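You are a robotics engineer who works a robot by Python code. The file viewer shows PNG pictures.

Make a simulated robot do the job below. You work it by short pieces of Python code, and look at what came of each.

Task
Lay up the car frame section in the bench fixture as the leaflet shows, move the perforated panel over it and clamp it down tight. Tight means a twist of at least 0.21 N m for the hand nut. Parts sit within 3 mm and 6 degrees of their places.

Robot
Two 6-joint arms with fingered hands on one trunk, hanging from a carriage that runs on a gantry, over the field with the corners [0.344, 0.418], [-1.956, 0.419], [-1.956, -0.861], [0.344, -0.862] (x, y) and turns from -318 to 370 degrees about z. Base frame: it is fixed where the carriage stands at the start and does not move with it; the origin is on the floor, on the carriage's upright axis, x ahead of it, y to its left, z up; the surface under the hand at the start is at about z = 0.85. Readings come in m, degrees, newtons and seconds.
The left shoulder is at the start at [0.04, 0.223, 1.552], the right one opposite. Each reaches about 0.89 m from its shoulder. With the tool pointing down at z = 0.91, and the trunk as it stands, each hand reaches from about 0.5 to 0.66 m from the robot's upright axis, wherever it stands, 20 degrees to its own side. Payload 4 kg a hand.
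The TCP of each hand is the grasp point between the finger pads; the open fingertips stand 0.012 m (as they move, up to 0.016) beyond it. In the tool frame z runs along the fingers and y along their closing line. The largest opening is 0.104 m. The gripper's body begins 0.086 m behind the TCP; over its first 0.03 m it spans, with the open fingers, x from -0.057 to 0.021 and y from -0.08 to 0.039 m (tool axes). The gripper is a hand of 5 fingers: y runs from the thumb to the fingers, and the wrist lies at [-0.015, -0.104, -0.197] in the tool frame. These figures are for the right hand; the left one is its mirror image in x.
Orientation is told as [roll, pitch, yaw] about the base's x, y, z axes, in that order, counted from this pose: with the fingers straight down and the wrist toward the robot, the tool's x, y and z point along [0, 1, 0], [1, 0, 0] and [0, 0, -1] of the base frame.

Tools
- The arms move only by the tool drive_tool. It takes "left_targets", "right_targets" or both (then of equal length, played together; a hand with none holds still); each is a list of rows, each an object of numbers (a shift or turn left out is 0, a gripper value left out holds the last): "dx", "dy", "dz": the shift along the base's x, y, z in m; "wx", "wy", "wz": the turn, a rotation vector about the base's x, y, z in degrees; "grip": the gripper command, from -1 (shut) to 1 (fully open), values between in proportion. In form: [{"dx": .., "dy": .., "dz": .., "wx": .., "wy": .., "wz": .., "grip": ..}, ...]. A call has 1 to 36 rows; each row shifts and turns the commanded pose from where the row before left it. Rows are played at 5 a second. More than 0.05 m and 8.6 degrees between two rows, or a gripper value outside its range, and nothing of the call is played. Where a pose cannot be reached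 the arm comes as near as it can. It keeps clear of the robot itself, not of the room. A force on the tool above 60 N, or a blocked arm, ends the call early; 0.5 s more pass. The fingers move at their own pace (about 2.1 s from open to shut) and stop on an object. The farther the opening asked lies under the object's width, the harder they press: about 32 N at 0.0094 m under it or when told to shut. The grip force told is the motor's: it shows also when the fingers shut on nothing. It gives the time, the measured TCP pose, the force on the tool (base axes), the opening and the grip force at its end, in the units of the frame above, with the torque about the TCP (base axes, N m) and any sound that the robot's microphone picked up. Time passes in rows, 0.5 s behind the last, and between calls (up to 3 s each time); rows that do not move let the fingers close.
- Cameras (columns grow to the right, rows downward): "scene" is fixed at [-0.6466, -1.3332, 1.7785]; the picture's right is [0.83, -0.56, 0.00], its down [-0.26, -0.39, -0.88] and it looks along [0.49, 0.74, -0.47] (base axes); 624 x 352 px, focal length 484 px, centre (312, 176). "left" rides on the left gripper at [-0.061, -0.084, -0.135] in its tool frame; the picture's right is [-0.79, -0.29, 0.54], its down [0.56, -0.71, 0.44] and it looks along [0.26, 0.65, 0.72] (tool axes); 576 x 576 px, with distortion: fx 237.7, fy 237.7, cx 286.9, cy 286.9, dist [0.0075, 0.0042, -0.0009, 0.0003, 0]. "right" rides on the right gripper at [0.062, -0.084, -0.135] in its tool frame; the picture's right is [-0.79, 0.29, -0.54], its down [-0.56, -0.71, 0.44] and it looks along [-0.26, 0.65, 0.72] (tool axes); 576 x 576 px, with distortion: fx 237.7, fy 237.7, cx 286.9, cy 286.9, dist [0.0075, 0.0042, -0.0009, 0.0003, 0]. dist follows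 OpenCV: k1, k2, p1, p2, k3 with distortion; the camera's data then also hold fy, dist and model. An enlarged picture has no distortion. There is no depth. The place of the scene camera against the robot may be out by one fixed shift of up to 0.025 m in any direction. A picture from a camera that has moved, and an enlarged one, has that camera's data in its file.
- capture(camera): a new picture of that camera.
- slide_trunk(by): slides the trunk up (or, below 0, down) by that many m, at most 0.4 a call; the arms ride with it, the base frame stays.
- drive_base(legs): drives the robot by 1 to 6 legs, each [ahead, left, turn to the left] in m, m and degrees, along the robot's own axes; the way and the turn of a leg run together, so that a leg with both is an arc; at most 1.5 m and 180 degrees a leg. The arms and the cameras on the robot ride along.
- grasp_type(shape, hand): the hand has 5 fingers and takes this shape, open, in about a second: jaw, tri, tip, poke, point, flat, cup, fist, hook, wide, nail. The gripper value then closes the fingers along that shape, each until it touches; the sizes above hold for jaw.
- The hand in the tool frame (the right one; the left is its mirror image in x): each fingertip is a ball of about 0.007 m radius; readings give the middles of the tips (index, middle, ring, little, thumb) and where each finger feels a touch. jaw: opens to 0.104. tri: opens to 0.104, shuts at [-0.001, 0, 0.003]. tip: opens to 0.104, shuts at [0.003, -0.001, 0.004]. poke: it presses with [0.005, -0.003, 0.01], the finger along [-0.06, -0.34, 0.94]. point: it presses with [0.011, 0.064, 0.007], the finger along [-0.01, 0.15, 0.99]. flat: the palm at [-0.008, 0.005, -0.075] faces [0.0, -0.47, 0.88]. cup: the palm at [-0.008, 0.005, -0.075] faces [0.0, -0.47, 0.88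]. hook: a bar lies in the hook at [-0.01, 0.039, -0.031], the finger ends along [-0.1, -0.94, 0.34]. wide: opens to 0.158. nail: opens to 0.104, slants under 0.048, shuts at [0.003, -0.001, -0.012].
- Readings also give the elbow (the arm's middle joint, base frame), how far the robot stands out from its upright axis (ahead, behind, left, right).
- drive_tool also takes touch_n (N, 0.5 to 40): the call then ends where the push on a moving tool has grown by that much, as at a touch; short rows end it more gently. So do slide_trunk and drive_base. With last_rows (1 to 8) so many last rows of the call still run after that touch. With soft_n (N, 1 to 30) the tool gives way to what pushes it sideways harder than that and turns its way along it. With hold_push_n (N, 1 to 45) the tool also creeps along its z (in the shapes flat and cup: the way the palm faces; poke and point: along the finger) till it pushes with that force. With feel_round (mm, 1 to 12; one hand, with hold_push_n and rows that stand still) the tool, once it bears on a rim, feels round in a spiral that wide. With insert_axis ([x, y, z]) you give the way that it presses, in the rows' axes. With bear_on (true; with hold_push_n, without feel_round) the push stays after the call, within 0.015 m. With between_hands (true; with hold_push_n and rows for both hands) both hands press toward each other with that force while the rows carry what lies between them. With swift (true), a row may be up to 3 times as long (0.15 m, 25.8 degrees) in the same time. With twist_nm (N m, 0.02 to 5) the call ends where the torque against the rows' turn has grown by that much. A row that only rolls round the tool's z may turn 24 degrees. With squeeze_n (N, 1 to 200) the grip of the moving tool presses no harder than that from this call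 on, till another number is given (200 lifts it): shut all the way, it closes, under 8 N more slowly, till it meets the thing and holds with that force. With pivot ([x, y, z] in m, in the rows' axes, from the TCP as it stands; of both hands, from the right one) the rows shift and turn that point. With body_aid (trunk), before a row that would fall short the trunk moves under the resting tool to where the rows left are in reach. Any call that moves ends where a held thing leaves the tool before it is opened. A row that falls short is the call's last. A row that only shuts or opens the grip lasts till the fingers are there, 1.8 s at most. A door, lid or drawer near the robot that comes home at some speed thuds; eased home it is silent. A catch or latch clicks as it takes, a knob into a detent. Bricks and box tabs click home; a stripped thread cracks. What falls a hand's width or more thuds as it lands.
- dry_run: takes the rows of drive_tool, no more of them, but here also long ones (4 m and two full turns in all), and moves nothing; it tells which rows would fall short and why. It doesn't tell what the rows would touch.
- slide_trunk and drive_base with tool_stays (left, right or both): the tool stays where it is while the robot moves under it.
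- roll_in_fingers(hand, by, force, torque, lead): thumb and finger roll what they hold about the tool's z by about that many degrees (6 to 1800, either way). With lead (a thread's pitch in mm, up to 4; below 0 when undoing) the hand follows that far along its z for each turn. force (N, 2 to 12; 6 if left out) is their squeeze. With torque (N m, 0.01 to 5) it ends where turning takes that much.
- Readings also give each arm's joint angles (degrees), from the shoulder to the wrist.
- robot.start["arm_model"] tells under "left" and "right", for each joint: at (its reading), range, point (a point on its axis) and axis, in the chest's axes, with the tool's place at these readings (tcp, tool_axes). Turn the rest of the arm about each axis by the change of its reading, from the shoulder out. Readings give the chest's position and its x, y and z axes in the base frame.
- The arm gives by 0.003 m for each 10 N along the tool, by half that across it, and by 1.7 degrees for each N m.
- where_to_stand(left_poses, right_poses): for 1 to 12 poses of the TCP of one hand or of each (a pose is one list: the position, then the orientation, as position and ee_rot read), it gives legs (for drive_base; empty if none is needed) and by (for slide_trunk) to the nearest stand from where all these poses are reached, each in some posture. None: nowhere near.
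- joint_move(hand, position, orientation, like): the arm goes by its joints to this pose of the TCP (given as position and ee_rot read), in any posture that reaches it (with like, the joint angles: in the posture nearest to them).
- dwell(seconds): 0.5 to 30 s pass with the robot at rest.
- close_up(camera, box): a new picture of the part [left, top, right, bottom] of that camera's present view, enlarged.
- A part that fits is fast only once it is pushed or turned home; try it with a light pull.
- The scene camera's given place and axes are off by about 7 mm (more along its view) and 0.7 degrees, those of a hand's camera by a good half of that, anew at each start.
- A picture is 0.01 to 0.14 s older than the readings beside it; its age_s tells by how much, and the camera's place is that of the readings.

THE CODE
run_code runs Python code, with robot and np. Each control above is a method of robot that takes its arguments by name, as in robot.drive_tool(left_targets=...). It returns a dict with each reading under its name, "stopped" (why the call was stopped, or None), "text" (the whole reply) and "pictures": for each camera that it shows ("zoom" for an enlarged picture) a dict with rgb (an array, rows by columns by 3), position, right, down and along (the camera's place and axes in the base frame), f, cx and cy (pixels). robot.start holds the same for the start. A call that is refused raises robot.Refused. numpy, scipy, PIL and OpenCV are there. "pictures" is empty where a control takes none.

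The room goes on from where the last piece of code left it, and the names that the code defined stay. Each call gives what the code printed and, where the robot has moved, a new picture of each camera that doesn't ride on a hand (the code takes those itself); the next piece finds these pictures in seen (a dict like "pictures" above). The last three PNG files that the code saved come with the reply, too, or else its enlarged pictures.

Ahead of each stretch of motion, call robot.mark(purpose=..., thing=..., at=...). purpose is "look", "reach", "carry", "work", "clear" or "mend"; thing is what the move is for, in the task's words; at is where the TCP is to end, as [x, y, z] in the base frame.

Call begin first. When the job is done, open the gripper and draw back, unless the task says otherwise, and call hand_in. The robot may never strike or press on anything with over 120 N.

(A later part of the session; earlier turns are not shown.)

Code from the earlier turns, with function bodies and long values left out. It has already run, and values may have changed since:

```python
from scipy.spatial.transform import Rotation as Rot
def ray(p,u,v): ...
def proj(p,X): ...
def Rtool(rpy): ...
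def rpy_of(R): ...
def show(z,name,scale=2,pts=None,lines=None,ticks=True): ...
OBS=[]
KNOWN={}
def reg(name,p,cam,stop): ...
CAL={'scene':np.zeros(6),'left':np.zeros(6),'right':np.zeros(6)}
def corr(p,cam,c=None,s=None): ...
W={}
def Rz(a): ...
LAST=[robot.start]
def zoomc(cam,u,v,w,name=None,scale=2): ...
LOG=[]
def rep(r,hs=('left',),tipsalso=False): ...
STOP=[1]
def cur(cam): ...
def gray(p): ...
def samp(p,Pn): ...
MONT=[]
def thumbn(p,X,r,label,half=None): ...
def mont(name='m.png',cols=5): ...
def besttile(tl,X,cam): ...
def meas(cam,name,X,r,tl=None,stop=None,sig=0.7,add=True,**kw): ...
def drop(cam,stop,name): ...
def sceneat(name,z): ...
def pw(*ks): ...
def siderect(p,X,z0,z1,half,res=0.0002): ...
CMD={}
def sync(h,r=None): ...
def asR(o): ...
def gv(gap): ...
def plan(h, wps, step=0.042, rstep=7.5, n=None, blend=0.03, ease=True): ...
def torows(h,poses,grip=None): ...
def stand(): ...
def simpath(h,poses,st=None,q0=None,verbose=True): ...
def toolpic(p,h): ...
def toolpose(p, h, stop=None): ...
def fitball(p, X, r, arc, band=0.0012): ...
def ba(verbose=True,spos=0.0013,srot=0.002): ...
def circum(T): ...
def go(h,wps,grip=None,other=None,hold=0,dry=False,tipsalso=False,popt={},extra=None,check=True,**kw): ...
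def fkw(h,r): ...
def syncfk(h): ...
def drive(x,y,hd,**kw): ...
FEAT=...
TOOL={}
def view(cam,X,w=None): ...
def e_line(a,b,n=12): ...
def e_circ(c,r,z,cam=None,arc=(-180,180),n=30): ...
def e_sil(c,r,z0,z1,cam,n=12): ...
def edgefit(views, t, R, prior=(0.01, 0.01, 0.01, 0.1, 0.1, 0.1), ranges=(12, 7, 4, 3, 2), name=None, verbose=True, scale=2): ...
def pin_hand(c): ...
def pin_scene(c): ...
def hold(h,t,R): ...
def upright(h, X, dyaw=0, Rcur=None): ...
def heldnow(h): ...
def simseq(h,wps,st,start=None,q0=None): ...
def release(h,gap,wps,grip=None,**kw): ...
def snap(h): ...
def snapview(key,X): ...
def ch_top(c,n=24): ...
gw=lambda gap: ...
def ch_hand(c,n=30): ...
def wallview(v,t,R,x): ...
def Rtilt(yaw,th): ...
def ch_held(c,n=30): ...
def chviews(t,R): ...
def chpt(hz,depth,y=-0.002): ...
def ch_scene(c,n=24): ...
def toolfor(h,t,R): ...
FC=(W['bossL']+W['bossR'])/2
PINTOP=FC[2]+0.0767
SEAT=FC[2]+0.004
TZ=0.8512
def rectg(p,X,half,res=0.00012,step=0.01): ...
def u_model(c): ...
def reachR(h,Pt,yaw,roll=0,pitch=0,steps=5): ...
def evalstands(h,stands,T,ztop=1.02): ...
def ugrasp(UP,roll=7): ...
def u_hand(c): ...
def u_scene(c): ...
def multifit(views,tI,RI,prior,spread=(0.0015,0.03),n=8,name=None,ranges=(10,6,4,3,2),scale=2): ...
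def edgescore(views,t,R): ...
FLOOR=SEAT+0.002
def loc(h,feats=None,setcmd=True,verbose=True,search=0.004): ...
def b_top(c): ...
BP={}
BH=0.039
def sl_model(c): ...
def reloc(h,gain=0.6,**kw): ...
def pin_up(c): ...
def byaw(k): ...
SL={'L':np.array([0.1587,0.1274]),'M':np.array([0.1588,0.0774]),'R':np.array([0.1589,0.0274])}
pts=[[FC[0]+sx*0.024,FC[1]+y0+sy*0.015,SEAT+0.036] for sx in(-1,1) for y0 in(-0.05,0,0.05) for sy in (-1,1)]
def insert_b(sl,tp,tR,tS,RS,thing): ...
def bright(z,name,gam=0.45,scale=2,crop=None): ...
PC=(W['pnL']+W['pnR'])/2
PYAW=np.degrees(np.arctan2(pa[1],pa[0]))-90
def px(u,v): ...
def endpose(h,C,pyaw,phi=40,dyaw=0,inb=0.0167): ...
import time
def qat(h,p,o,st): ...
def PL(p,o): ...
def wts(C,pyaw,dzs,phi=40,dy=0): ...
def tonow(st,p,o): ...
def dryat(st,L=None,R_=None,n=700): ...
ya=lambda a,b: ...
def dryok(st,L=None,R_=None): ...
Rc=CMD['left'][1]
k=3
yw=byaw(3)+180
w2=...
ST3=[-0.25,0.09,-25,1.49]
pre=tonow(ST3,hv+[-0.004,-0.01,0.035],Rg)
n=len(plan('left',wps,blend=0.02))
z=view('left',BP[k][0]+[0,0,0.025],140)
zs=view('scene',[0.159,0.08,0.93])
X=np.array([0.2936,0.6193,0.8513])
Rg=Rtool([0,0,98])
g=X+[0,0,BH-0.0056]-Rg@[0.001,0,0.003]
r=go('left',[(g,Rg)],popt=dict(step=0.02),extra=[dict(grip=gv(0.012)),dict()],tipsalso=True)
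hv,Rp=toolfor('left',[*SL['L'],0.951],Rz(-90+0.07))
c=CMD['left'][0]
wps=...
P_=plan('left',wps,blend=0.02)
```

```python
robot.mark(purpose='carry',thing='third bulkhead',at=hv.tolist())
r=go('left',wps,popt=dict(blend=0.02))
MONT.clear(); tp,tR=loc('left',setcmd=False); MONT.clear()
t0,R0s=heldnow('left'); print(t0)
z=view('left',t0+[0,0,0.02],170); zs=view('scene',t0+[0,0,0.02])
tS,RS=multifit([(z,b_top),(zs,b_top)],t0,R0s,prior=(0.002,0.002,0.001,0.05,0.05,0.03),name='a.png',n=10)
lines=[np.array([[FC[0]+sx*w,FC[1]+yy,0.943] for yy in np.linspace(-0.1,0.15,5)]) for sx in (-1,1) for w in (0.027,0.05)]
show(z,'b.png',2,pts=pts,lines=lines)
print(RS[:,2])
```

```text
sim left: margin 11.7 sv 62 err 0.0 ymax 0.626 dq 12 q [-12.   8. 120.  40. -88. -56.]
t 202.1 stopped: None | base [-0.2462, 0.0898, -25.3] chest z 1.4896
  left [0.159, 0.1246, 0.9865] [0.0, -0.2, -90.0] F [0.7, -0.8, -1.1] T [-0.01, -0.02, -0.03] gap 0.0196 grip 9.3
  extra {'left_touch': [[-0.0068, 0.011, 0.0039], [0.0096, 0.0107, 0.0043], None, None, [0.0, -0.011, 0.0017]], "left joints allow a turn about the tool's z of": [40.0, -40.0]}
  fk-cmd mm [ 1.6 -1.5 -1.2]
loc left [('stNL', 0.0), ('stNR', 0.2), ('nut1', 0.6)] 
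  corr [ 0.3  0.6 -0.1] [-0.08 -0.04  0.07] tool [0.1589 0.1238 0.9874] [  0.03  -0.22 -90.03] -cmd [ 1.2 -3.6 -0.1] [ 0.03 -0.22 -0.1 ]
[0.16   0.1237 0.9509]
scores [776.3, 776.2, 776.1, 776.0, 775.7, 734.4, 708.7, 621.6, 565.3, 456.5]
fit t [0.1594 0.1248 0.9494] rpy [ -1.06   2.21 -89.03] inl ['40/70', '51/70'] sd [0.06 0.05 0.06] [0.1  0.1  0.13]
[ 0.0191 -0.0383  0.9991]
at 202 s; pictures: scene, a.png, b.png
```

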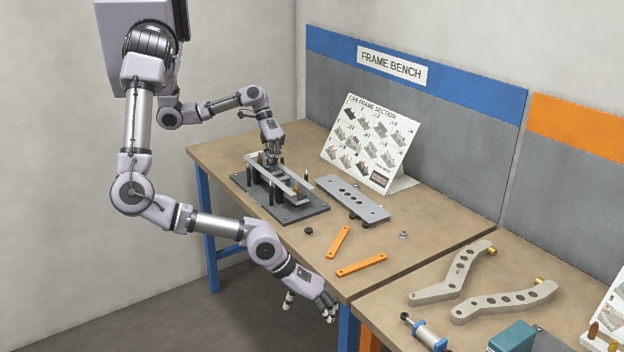

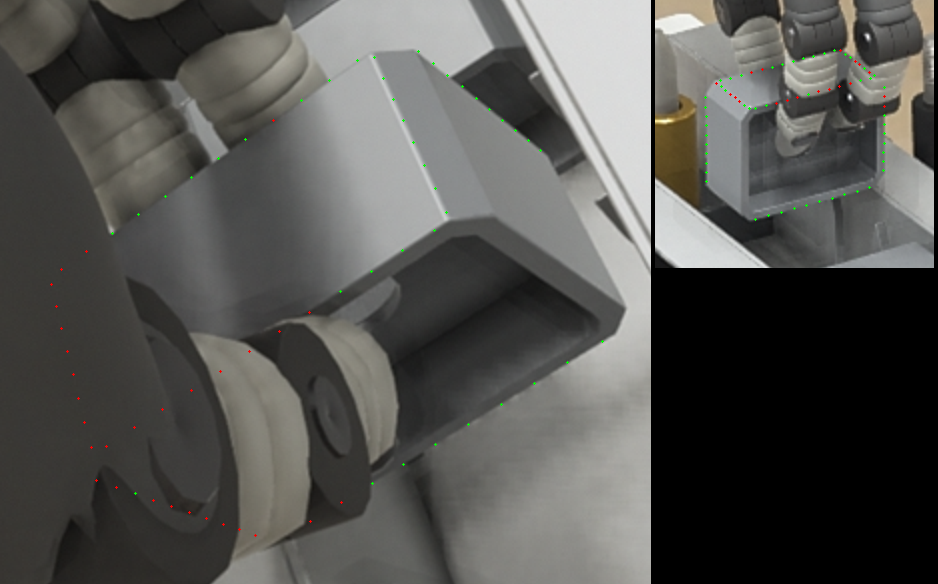

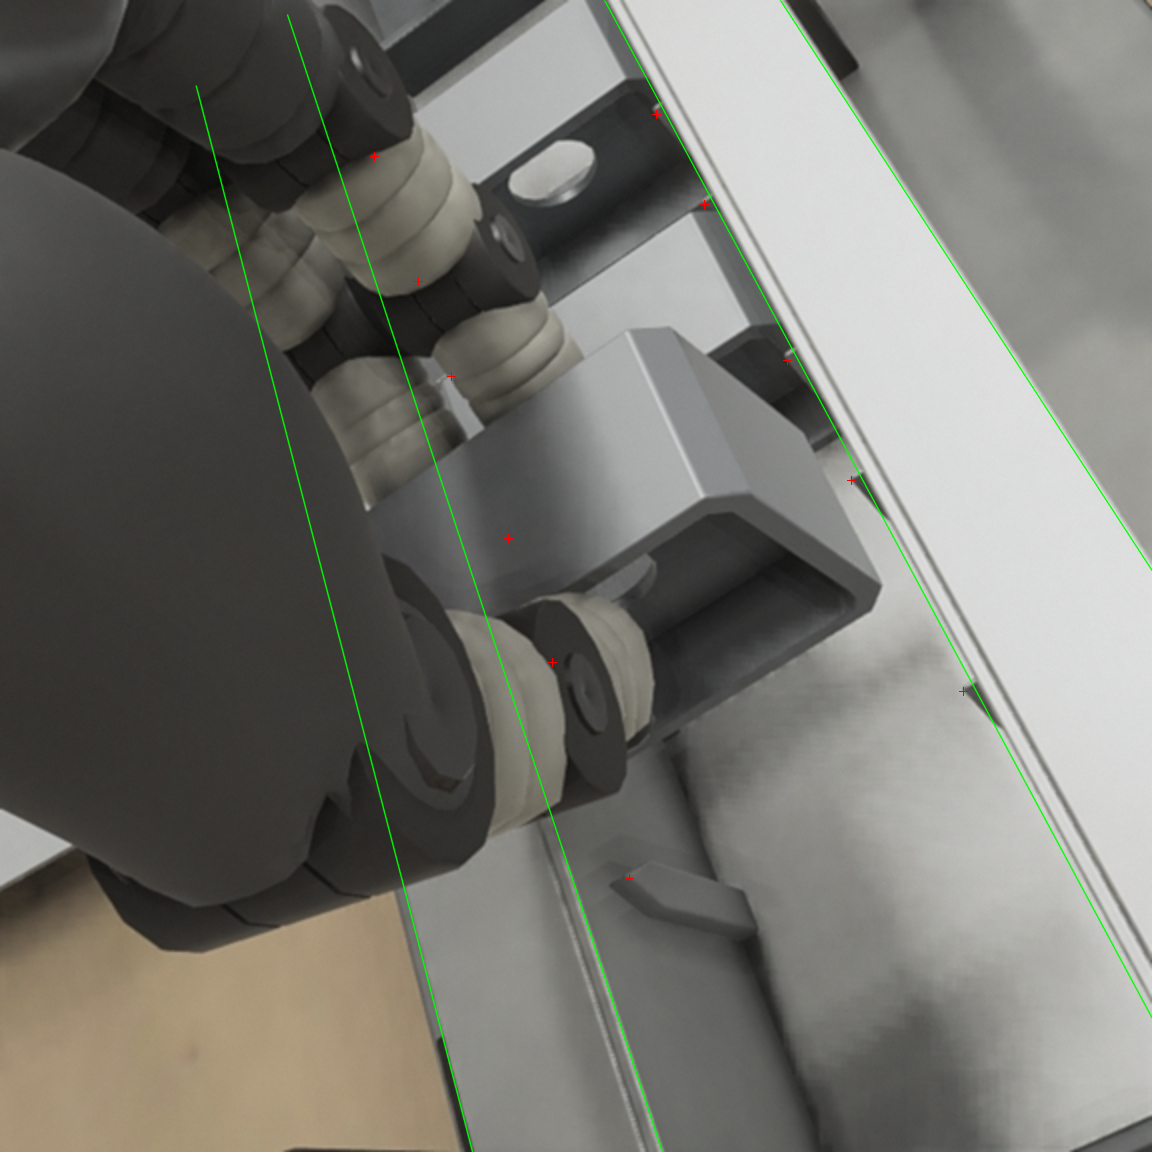

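```python
dd=np.array([-0.0002,0.0007,0])
r=insert_b('L',tp+dd,tR,tS+dd+[0,0,0.0002],Rot.from_euler('xyz',[-0.7,2.0,-89.1],degrees=True).as_matrix(),'third bulkhead')
```

```text
held [ 0.0004 -0.0011  0.0378] axis in tool [ 0.0133  0.0385 -0.9992]
[0.1578 0.1278 0.9828] [0.1578 0.1278 0.9358] [  0.7634  -2.206  -90.8909]
sim left: margin 19.3 sv 100 err 0.0 ymax 0.433 dq 2 q [-13.   8. 111.  43. -79. -64.]
t 205.0 stopped: None | base [-0.2462, 0.0898, -25.3] chest z 1.4897
  left [0.1571, 0.1279, 0.9371] [0.8, -2.2, -90.7] F [-1.2, 0.0, 3.9] T [0.02, -0.02, 0.02] gap 0.0196 grip 9.2
  extra {'left_touch': [[-0.0067, 0.0105, 0.0044], [0.0102, 0.0112, 0.0045], None, None, [-0.0001, -0.0113, 0.0022]], "left joints allow a turn about the tool's z of": [50.0, -50.0]}
  fk-cmd mm [-0.8  1.3  1.2]
seat TCP z expected 0.9377725740630906
at 205 s; pictures: scene, a.png, b.png
```

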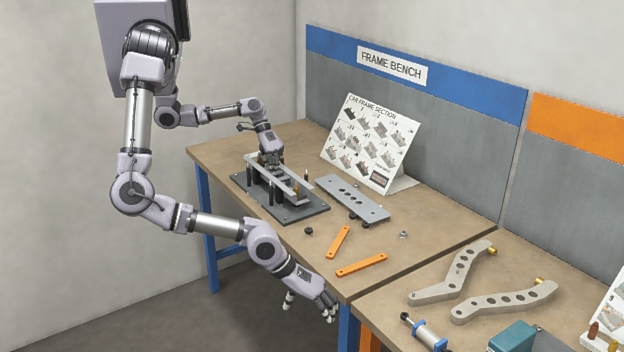

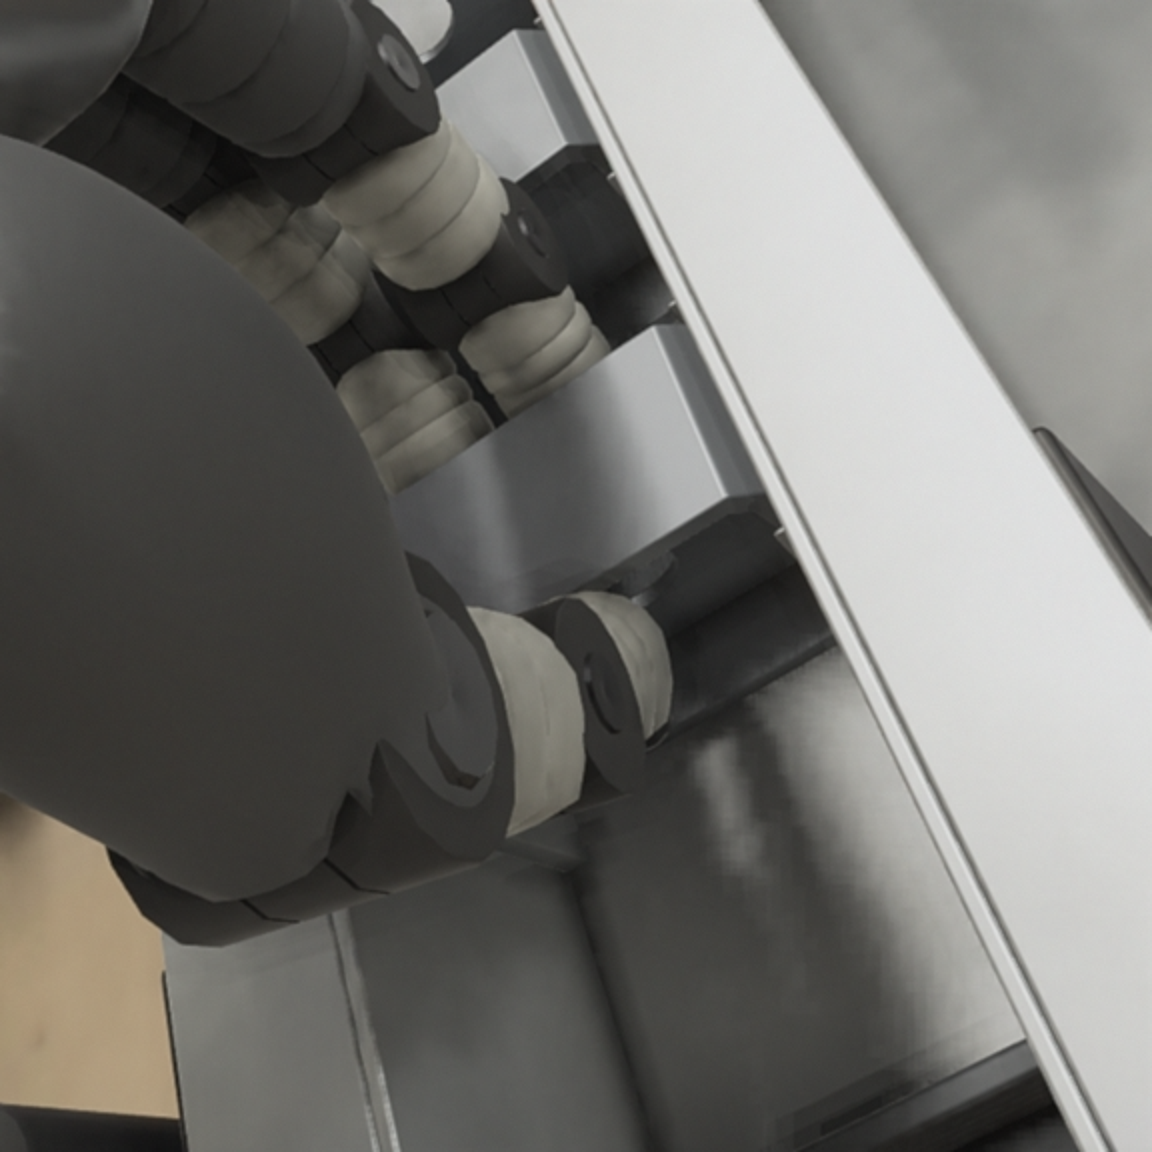

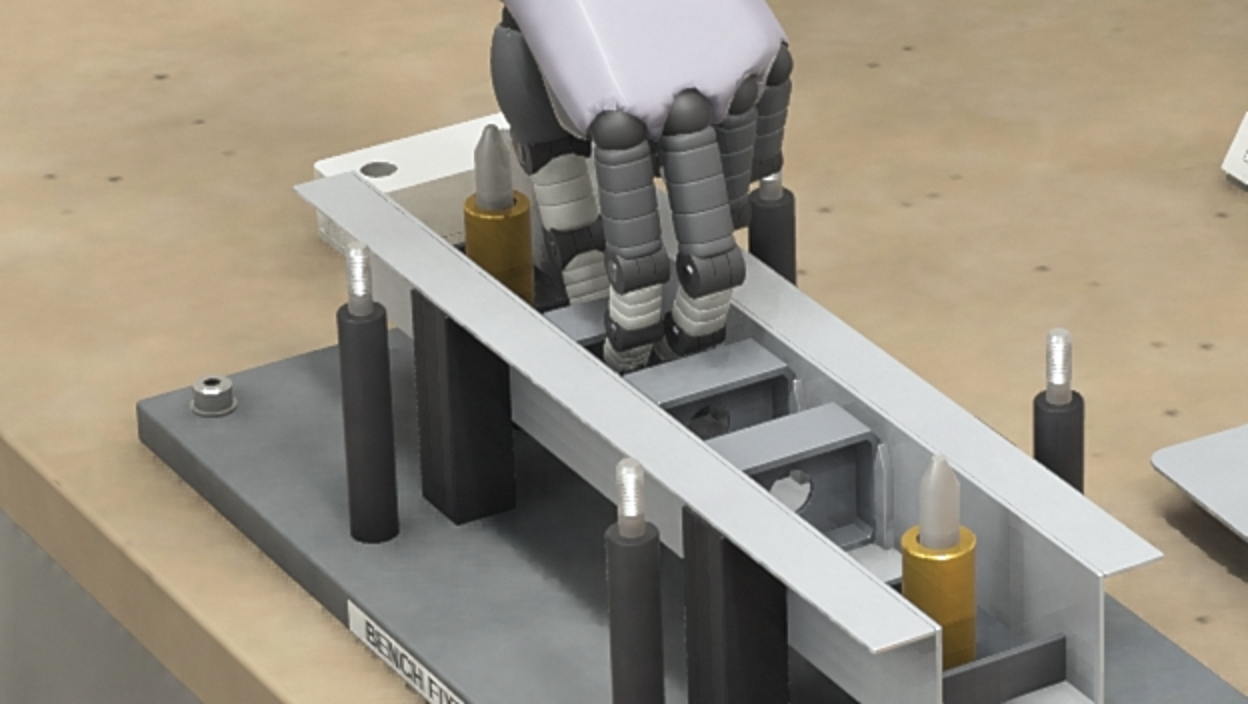

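```python
STP=[-0.198,-0.0966,-2.5,1.49]
PHI=40
def outv(h,pyaw): return Rz(pyaw)@np.array([0,1. if h=='left' else -1.,0])
HOV={}
for h in ('left','right'):
    p,o=endpose(h,PC,PYAW,PHI); HOV[h]=(p+outv(h,PYAW)*0.016+[0,0,0.04],Rtool(o))
    print(h,HOV[h][0],qat(h,HOV[h][0],o,STP),qat(h,p+outv(h,PYAW)*0.012,o,STP))
preL=tonow(STP,HOV['left'][0]+[0,0,0.06],HOV['left'][1]); preR=tonow(STP,HOV['right'][0]+[0,0,0.06],HOV['right'][1]); print(preL[0],rpy_of(preL[1]),preR[0],rpy_of(preR[1]))
c=CMD['left'][0]; Rc=CMD['left'][1]
wL=[(c+[0,0,0.05],Rc),([0.20,0.14,1.025],Rtool([0,0,-65])),([0.29,0.10,1.02],Rtool([0,15,15])),preL]
s_,qL,_=simseq('left',wL,stand()); print(s_,qL.round(0))
cr=CMD['right'][0]
wR=[(cr+[0.06,0.02,0.06],None),([0.08,-0.42,0.985],None),preR]
s_,qR,_=simseq('right',wR,stand()); print(s_,qR.round(0))
go('left',wL,other=('right',wR,None),dry=True,popt=dict(blend=0.02))
```

```text
left [0.3615 0.0584 0.9137] ('q', array([ 29.,  -6.,  53.,  -2., -82.,  93.]), 'e 0.0 sv 90 m 5') ('q', array([ 32.,  -6.,  40.,  -2., -72.,  94.]), 'e 0.0 sv 62 m 5')
right [ 0.346  -0.2998  0.9137] ('q', array([ 29.,  -6.,  53.,  -2., -82.,  93.]), 'e 0.0 sv 90 m 5') ('q', array([ 32.,  -6.,  40.,  -2., -72.,  94.]), 'e 0.0 sv 62 m 5')
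[0.3317 0.0172 0.9734] [ 0.     40.     64.7098] [ 0.1785 -0.307   0.9734] [   0.       40.     -115.2902]
m  0 sv 94 e  9 y0.44 dq  7 [ 27.  -7.  67.  -3. -94.  93.]
m  4 sv100 e  0 y-0.08 dq 10 [ 27.  -7.  67.  -3. -94.  93.]
sim left: margin 0.0 sv 94 err 6.4 ymax 0.437 dq 7 q [ 27.  -7.  67.  -3. -94.  93.]
25 rows; left hand would fall short: row 17 (row 17: the arm would meet the robot's body; short by 0.01 m and 7.0 degrees; another posture of the arm reaches the last pose; with body_aid the robot looks for a place from which the rows are in reach)
left fingertips at the last pose, as now bent (base frame): [[0.34, 0.025, 0.96], [0.325, 0.032, 0.96], [0.322, 0.066, 1.026], [0.308, 0.074, 1.033], [0.323, 0.
at 205 s; pictures: scene
```

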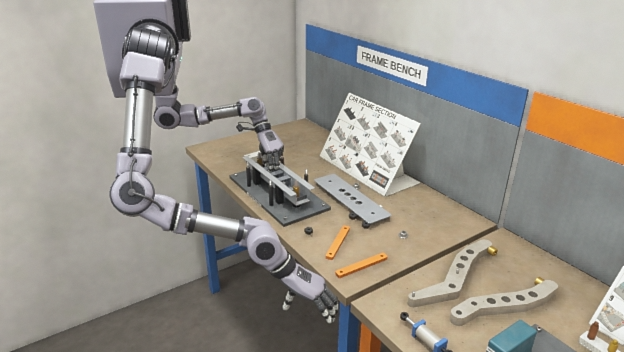

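```python
preL=tonow(STP,HOV['left'][0]+[0,0.01,0.07],HOV['left'][1]); preR=tonow(STP,HOV['right'][0]+[0,0,0.06],HOV['right'][1])
wL=[(c+[0,0,0.05],Rc),([0.21,0.15,1.025],Rtool([0,8,-62])),([0.31,0.13,1.02],Rtool([0,30,10])),preL]
s_,qL,_=simseq('left',wL,stand()); print(s_,qL.round(0))
wR=[(cr+[0.06,0.02,0.06],None),([0.08,-0.42,0.985],None),preR]
go('left',wL,other=('right',wR,None),dry=True,popt=dict(blend=0.02))
P_=plan('left',wL,blend=0.02); print(np.array([[*p,*rpy_of(R)] for p,R in P_]).round(3))
```

```text
m  5 sv 95 e  0 y0.43 dq  8 [ 27.  -6.  69.  -2. -96.  92.]
sim left: margin 5.1 sv 94 err 0.0 ymax 0.434 dq 8 q [ 27.  -6.  69.  -2. -96.  92.]
24 rows; every row is in reach
left fingertips at the last pose, as now bent (base frame): [[0.345, 0.034, 0.97], [0.329, 0.041, 0.97], [0.326, 0.075, 1.036], [0.312, 0.083, 1.042], [0.328, 0.016, 0.992]]
right fingertips at the last pose, as now bent (base frame): [[0.168, -0.349, 0.934], [0.149, -0.34, 0.932], [0.129, -0.334, 0.935], [0.104, -0.331, 0.952], [0.196, -0.264, 1.01]]
[[  0.158   0.128   0.959   0.763  -2.206 -90.891]
 [  0.164   0.131   0.988   0.478  -1.296 -88.221]
 [  0.175   0.135   0.999  -0.066   1.144 -81.243]
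 [  0.188   0.141   1.008  -0.309   3.631 -74.276]
 [  0.201   0.146   1.017  -0.249   6.13  -67.294]
 [  0.213   0.148   1.023  -0.332   8.467 -60.32 ]
 [  0.222   0.147   1.024  -1.543  10.462 -53.482]
 [  0.232   0.146   1.024  -2.511  12.586 -46.638]
 [  0.242   0.144   1.023  -3.218  14.807 -39.769]
 [  0.252   0.142   1.023  -3.651  17.095 -32.851]
 [  0.262   0.14    1.022  -3.794  19.416 -25.859]
 [  0.272   0.138   1.022  -3.635  21.737 -18.766]
 [  0.282   0.136   1.021  -3.16   24.021 -11.544]
 [  0.292   0.134   1.021  -2.36   26.23   -4.168]
 [  0.3     0.131   1.02   -1.229  28.327   3.388]
 [  0.308   0.125   1.018  -0.105  30.18   11.006]
 [  0.314   0.114   1.014  -0.732  31.456  17.965]
 [  0.317   0.1     1.01   -1.179  32.789  25.008]
 [  0.321   0.087   1.005  -1.433  34.158  32.148]
 [  0.324   0.073   1.     -1.479  35.542  39.402]
 [  0.328   0.059   0.995  -1.307  36.92   46.784]
 [  0.331   0.045   0.99   -0.909  38.269  54.307]
 [  0.334   0.031   0.985  -0.277  39.564  61.985]
 [  0.336   0.026   0.983   0.     40.     64.71 ]]
at 205 s; pictures: scene
```

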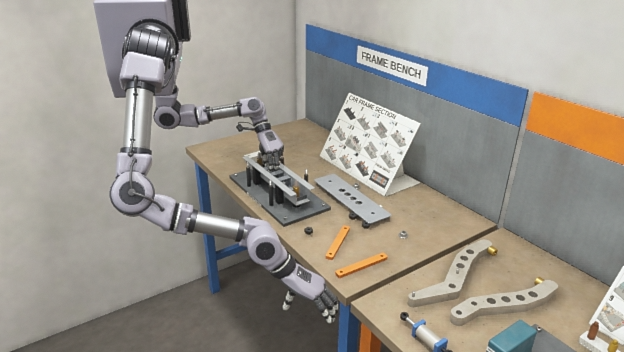

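```python
def go2(wL,wR,gL=None,gR=None,pre=None,post=None,popt={},dry=False,**kw):
    n=max(len(plan('left',wL,**popt)),len(plan('right',wR,**popt)))
    PL_=plan('left',wL,**{**popt,'n':n}); PR_=plan('right',wR,**{**popt,'n':n})
    a=dict(left_targets=(pre[0] if pre else [])+torows('left',PL_,gL)+(post[0] if post else []),right_targets=(pre[1] if pre else [])+torows('right',PR_,gR)+(post[1] if post else []))
    txt=robot.dry_run(**a)['text']
    if dry: simpath('left',PL_); simpath('right',PR_); print(n,txt[:700]); return
    if 'every row is in reach' not in txt: raise RuntimeError(txt[:500])
    r=robot.drive_tool(**a,**kw); rep(r,('left','right')); STOP[0]+=1
    CMD['left']=[PL_[-1][0].copy(),PL_[-1][1]]; CMD['right']=[PR_[-1][0].copy(),PR_[-1][1]]
    if r['stopped']: syncfk('left'); syncfk('right')
    return r
robot.mark(purpose='reach',thing='perforated panel',at=HOV['right'][0].tolist())
r=robot.grasp_type(shape='tri',hand='right'); LAST[0]=r; STOP[0]+=1
r=go2(wL,wR,gR=gv(0.030),pre=([dict(grip=gv(0.030))],[dict()]),popt=dict(blend=0.02))
r=drive(*STP[:3])
zs=view('scene',[0.159,0.08,0.93]); show(zs,'b.png',2)
for h,n_ in (('left','a.png'),('right','c.png')): show(robot.capture(camera=h)['pictures'][h],n_,2)
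```

```text
t 213.2 stopped: None | base [-0.2462, 0.0898, -25.3] chest z 1.4896
  left [0.3346, 0.027, 0.9832] [-0.1, 40.2, 64.7] F [0.6, -0.4, 0.7] T [0.0, -0.01, -0.04] gap 0.0319 grip 0.2
  right [0.1773, -0.3069, 0.9743] [-0.1, 40.1, -115.1] F [-0.1, 0.0, 0.6] T [-0.01, 0.0, 0.02] gap 0.0295 grip 0.0
  extra {"left joints allow a turn about the tool's z of": [150.0, -50.0], "right joints allow a turn about the tool's z of": [40.0, -150.0]}
t 215.1 stopped: None | base [-0.1941, -0.0951, -2.2] chest z 1.4904
  left [0.3643, 0.073, 0.9837] [-0.1, 40.2, 87.6] F [0.2, 0.5, 0.4] T [0.01, -0.01, 0.0] gap 0.0319 grip 0.0
  right [0.3472, -0.2976, 0.9729] [-0.1, 40.0, -92.5] F [-0.8, -0.3, -0.9] T [-0.04, 0.02, 0.02] gap 0.0295 grip 0.1
at 215 s; pictures: scene, b.png, a.png, c.png
```

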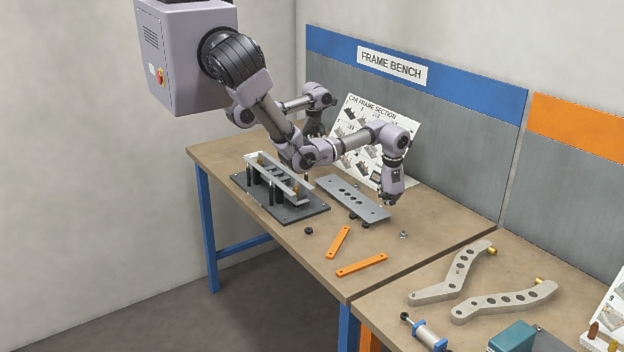

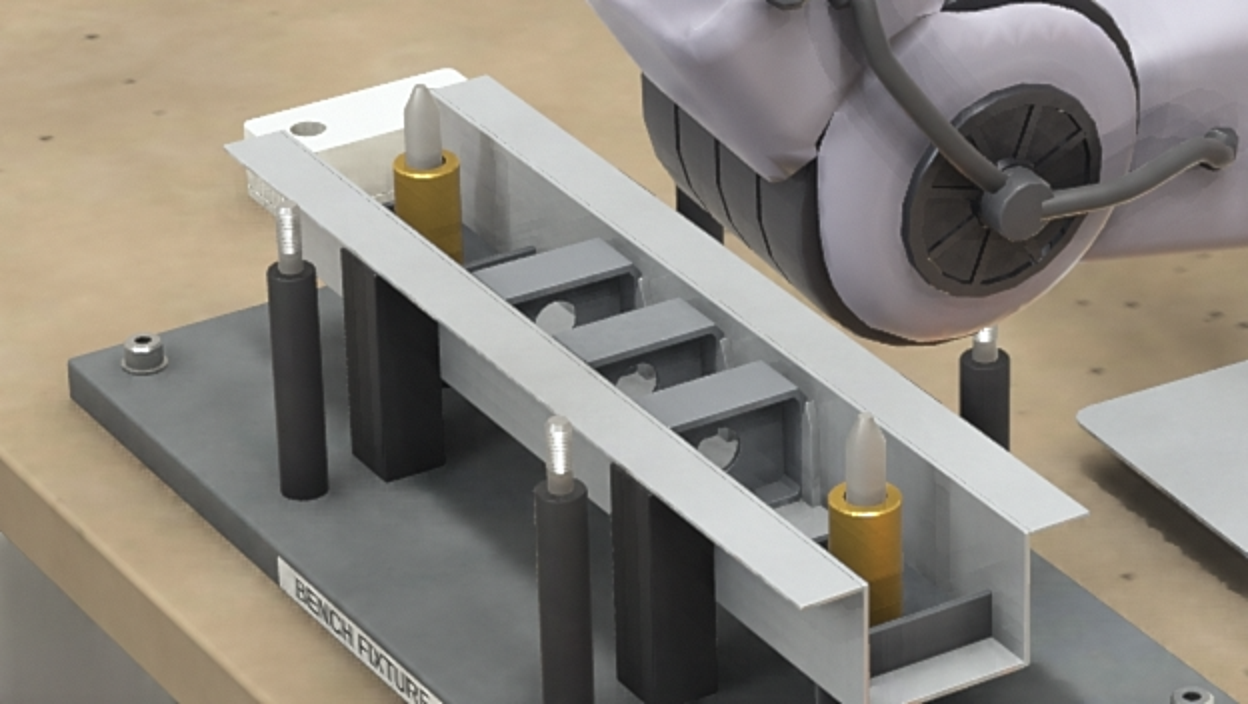

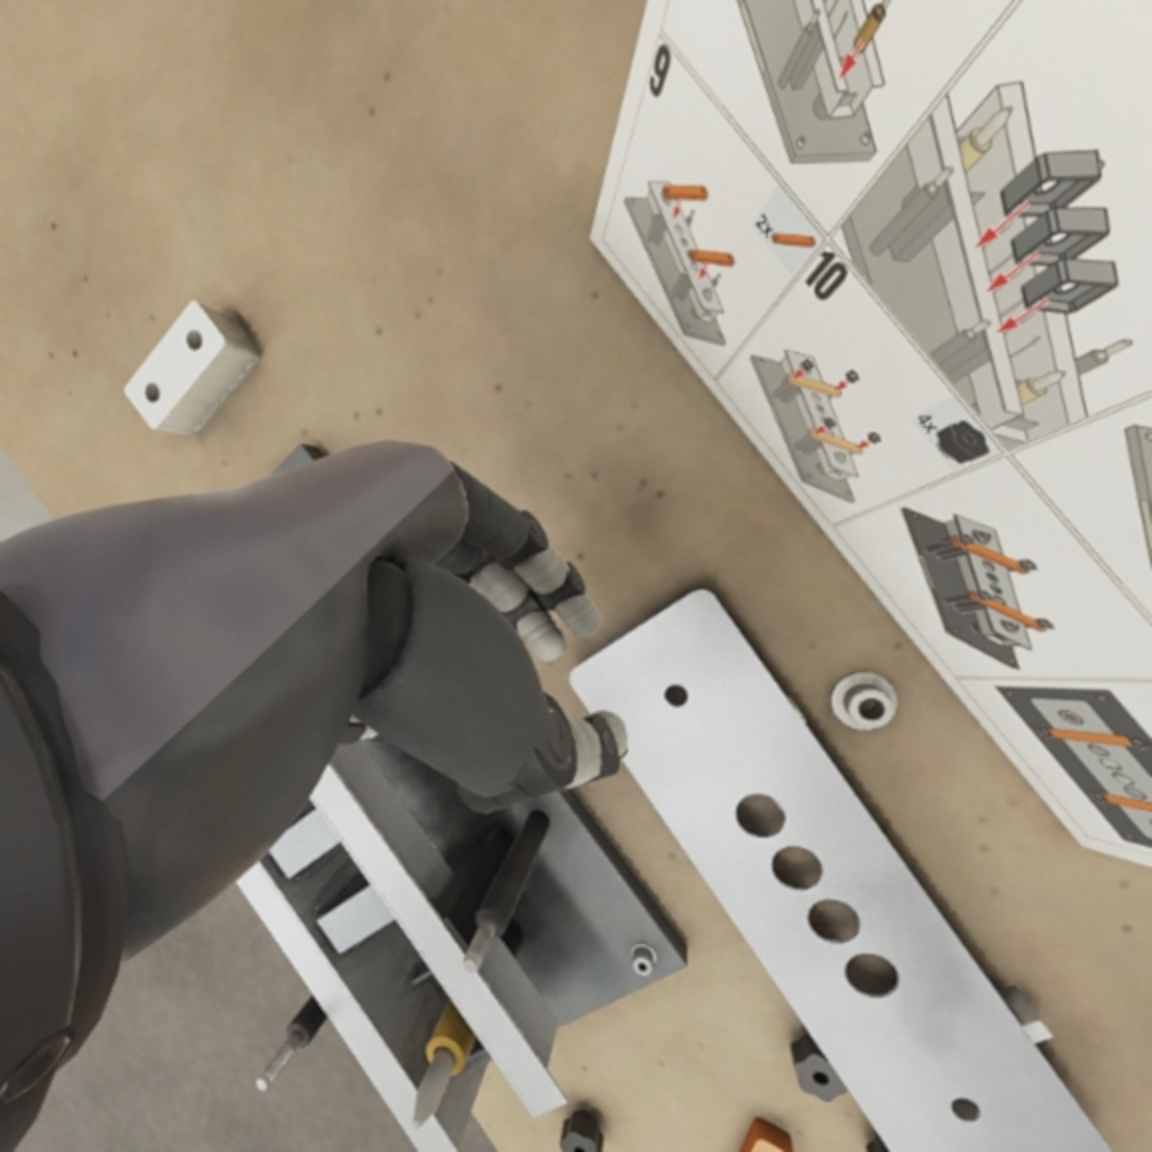

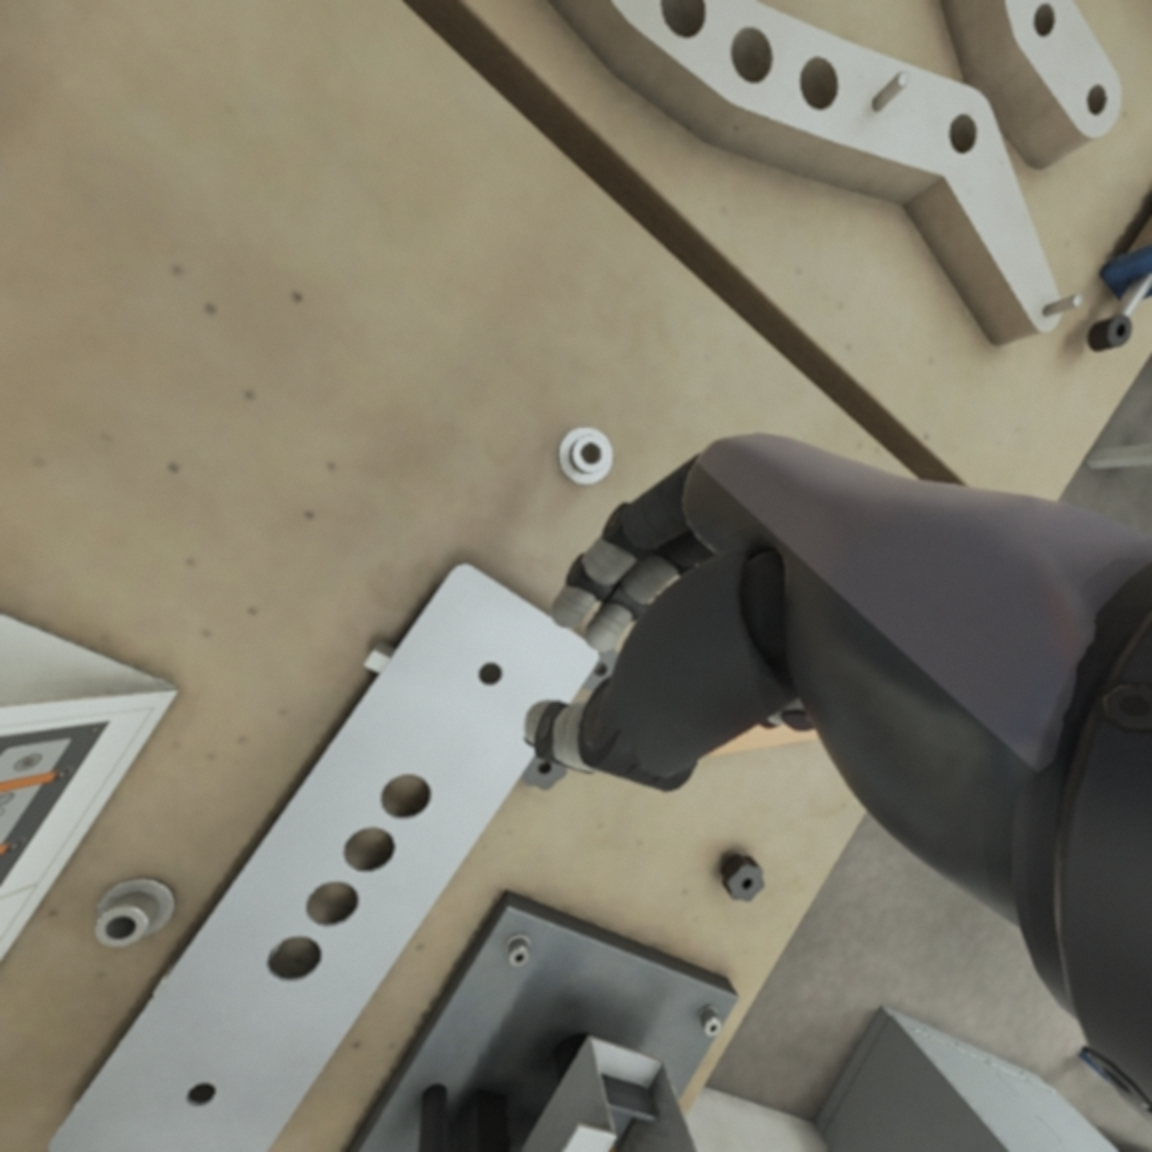

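```python
MONT.clear()
loc('left',feats=['pnL','pnR','pn1','pn4','col1','scFR','stFR','stNR','nut2','nut1'],setcmd=False)
loc('right',feats=['pnL','pnR','pn1','pn4','col1','col2','scFR','scNR','nut1','nut2','nut3'],setcmd=False,search=0.005)
mont(cols=6)
tips=np.array(LAST[0]['right_fingertips']); print(tips,[l['right_fingertips'] for l in LOG[-2:]])
raw=robot.capture(camera='right')['pictures']['right']; pt=corr(toolpic(raw,'right'),'right'); u,v=proj(pt,tips[:2].mean(0))[0]
zt=toolpic(zoomc('right',u,v,96),'right'); ztc=corr(zt,'right'); show(ztc,'a.png',2,pts=tips[[0,1,4]])
```

```text
loc left [('pn4', 0.2), ('col1', 0.2), ('scFR', 0.2), ('stFR', 0.5), ('stNR', 0.3), ('nut2', 0.1)] 
  corr [-0.4 -0.4 -0.8] [ 0.05 -0.07  0.03] tool [0.3635 0.0715 0.9833] [-0.09 40.22 87.56] -cmd [-0.7 -1.  -0.7] [-0.06  0.02 -0.03]
loc right [('pnL', 0.2), ('pnR', 0.2), ('pn1', 0.0), ('pn4', 0.3), ('col1', 0.2), ('col2', 0.3), ('scFR', 0.2), ('scNR', 0.3), ('nut1', 0.1), ('nut2', 0.1)] 
  corr [ 0.3  0.4 -0.2] [ 0.07  0.09 -0.07] tool [ 0.3488 -0.2977  0.9751] [ -0.12  40.05 -92.58] -cmd [0.5 0.4 1.2] [-0.07  0.07 -0.13]
[[ 0.0064  0.0214  0.0043]
 [-0.0097  0.022   0.0044]
 [-0.0258 -0.0081 -0.0544]
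 [-0.0424 -0.0097 -0.0622]
 [ 0.0006 -0.0226  0.0031]] [[[0.0064, 0.0214, 0.0043], [-0.0097, 0.022, 0.0044], [-0.0258, -0.0081, -0.0544], [-0.0424, -0.0097, -0.0622], [0.0006, -0.0226, 0.0031]], [[0.0064, 0.0214, 0.0043], [-0.0097, 0.022, 0.0044], [-0.0258, -0.0081, -0.0544], [-0.0424, -0.0097, -0.0622], [0.0006, -0.0226, 0.0031]]]
at 215 s; pictures: m.png, a.png
```

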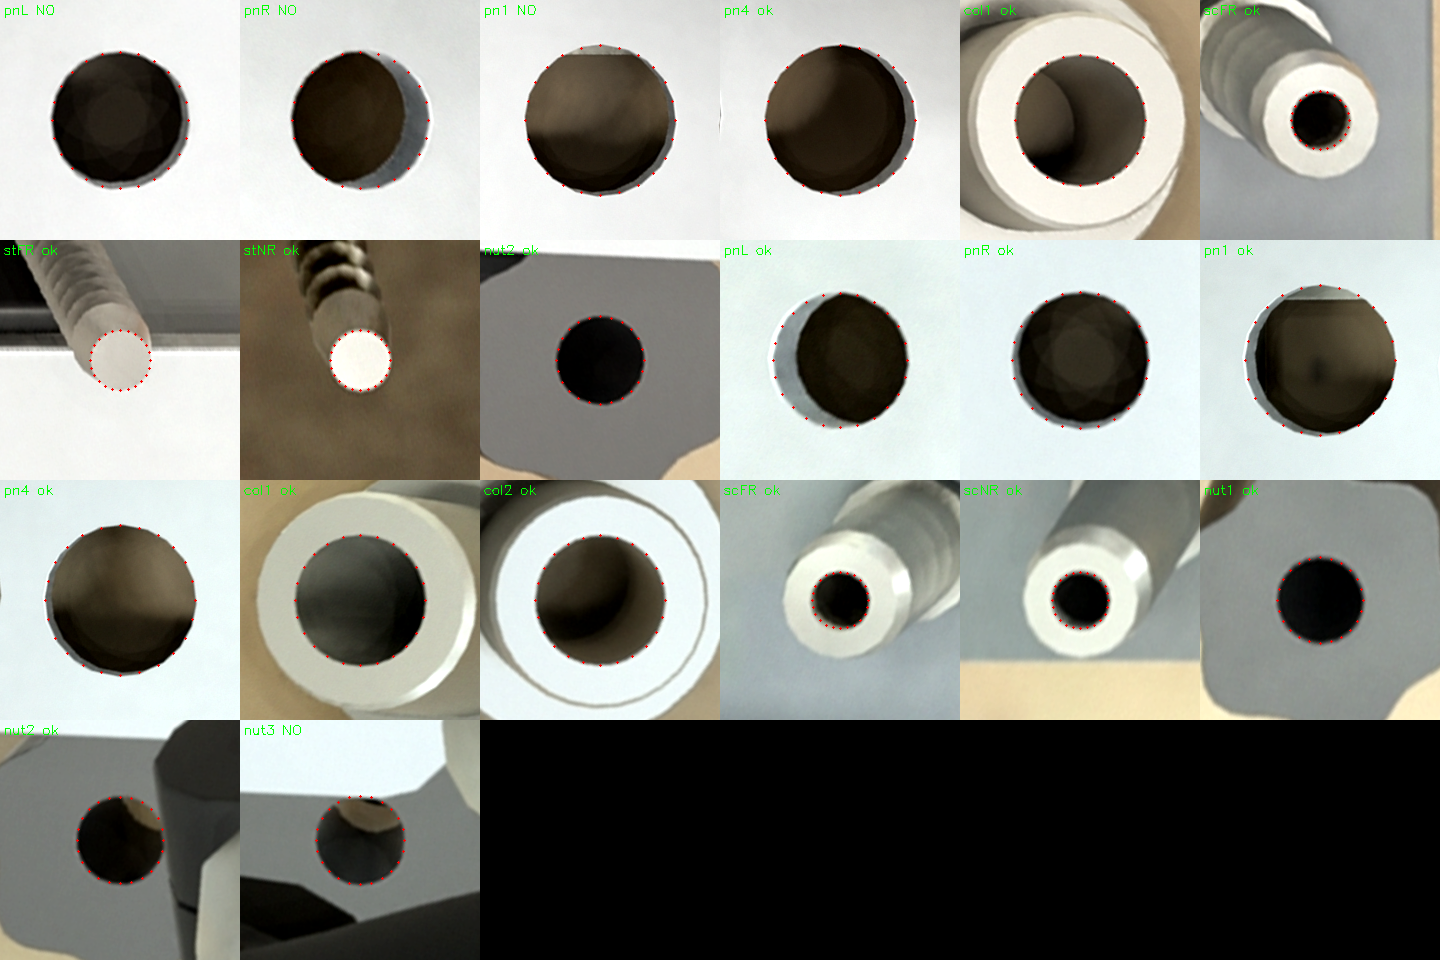

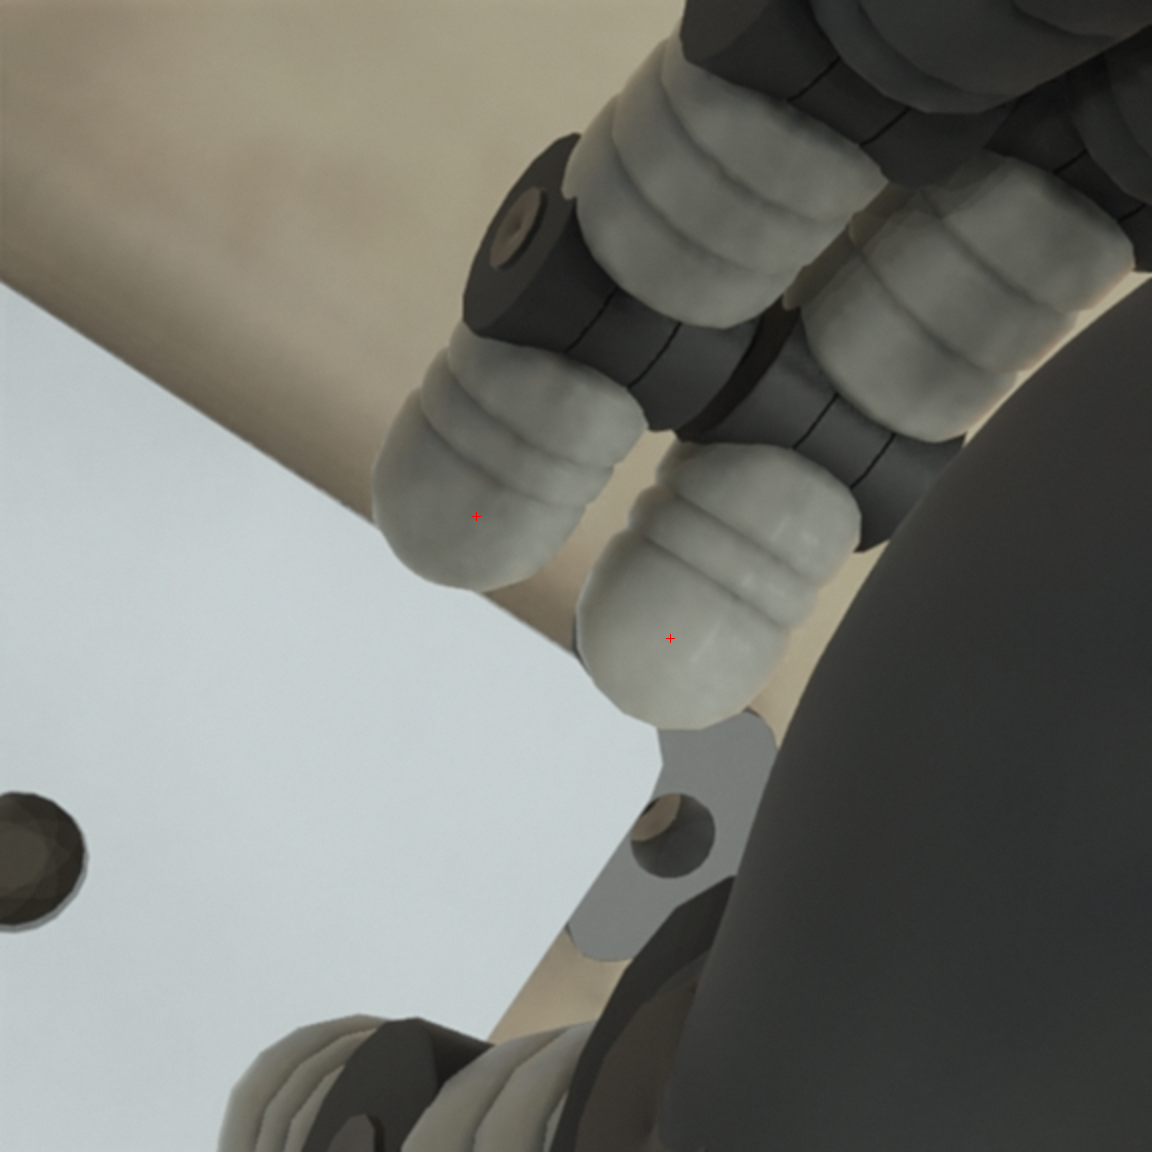

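```python
reg('zrt2',{a:b for a,b in zt.items() if a!='_g'},'right','tool')
for i,(uv,arc) in enumerate([((478,485),(40,215)),((682,627),(30,215))]):
    o,d=ray(ztc,*px(*uv)); X=o+d*np.linalg.norm(tips[i]-o)
    Xb,rb,E=fitball(ztc,X,0.0068,arc); print(tips[i],Xb,rb)
    u,v=proj(ztc,Xb)[0]; KNOWN['t3h%d'%i]=(tips[i],0.0008); OBS.append(('zrt2','t3h%d'%i,u,v,1.0))
W0={k:v.copy() for k,v in W.items()}; CAL0={k:v.copy() for k,v in CAL.items()}
t_=time.time(); ba(); print(time.time()-t_)
for k in FEAT: print(k,((W[k]-W0[k])*1e3).round(1),end='; ')
print(W['bossL']-W0['bossL'],W['bossR']-W0['bossR'])
```

```text
[0.0064 0.0214 0.0043] [0.0073 0.0227 0.0037] 0.006548661756996927
[-0.0097  0.022   0.0044] [-0.0098  0.0228  0.0038] 0.006806191095387932
scene mm [ -2.72 -10.68  22.84] deg [-0.319  0.63  -0.125] sd [2.2 1.9 1.3]
left mm [-1.54 -0.47 -0.6 ] deg [0.399 0.208 0.059] sd [0.2 0.2 0.5]
right mm [-0.34  0.82 -1.81] deg [-0.506  0.2    0.47 ] sd [0.6 0.6 1. ]
table 0.8520 +- 0.0006 cost 29.7 n 217
2.327932834625244
scNL [0.  0.1 0.3]; scFL [ 0.1 -0.1  0.3]; scFR [-0.6 -0.1  0.3]; scNR [-0.8  0.3  0.3]; stNL [-0.2  0.2  0.4]; stFL [-0.2 -0.   0.4]; stFR [-0.6 -0.   0.4]; stNR [-0.6  0.2  0.4]; pnL [-0.3 -0.5  0.4]; pnR [-0.7 -0.4  0.4]; pn1 [-0.4 -0.5  0.4]; pn4 [-0.6 -0.4  0.4]; col1 [-0.3 -0.6  0.3]; col2 [-1.  -0.6  0.3]; nut1 [-0.9  0.   0.3]; nut2 [-0.8 -0.3  0.3]; nut3 [-0.8 -0.3  0.3]; b1F [-0.8 -0.2  0.3]; b1N [-1.   0.2  0.2]; b2F [-1.1 -0.1  0.2]; b2N [-1.1  0.4  0.2]; [-0.0001  0.      0.0003] [-0.0005  0.      0.0003]
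at 215 s; pictures: none, as the robot has not moved
```

```python
TZ+=0.0003; PINTOP+=0.0004; SEAT+=0.0003; FLOOR+=0.0003
FC=(W['bossL']+W['bossR'])[:2]/2; d_=W['bossL']-W['bossR']; FY=np.degrees(np.arctan2(d_[1],d_[0]))-90; print(FC,FY)
PC=(W['pnL']+W['pnR'])/2; pa=(W['pnL']-W['pnR']); pa/=np.linalg.norm(pa); PYAW=np.degrees(np.arctan2(pa[1],pa[0]))-90; print(PC,PYAW)
def pn_model(c):  # frame: top face centre, y along the length
    E=[e_line([sx*0.05,-0.17,0],[sx*0.05,0.17,0],60) for sx in (-1,1)]+[e_line([-0.04,sy*0.18,0],[0.04,sy*0.18,0],20) for sy in (-1,1)]
    E+=[e_circ((0,y),0.0066,0,None,n=24) for y in (-0.135,0.135)]+[e_circ((0,y),0.0133,0,None,n=24) for y in (-0.0525,-0.0175,0.0175,0.0525)]
    return E
RPn=Rz(PYAW)
vl=view('left',PC+RPn@[0,0.15,0],140); vr=view('right',PC+RPn@[0,-0.15,0],140)
vl2=view('left',PC+RPn@[0,-0.1,0],150); vr2=view('right',PC+RPn@[0,0.1,0],150)
tPn,RPn2=edgefit([(v,pn_model) for v in (vl,vr,vl2,vr2)],PC,RPn,prior=(0.002,0.002,0.002,0.01,0.01,0.01),ranges=(6,4,3,2),name='a.png',scale=1)
out=[np.array([[a,b,0] for a,b in q])@RPn2.T+tPn for q in ([(-.05,.1),(-.05,.18),(.05,.18),(.05,.1)],[(-.05,-.1),(-.05,-.18),(.05,-.18),(.05,-.1)])]
show(vl,'b.png',2,lines=out[:1]); show(vr,'c.png',2,lines=out[1:])
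```

```text
[0.1585 0.0775] -0.03177007399740717
[ 0.3533 -0.1212  0.8721] -2.5830415005139287
fit t [ 0.3533 -0.1211  0.872 ] rpy [ 0.01 -0.06 -2.59] inl ['75/83', '72/80', '134/139', '129/132'] sd [0.01 0.01 0.02] [0.01 0.06 0.01]
at 215 s; pictures: b.png, c.png
```

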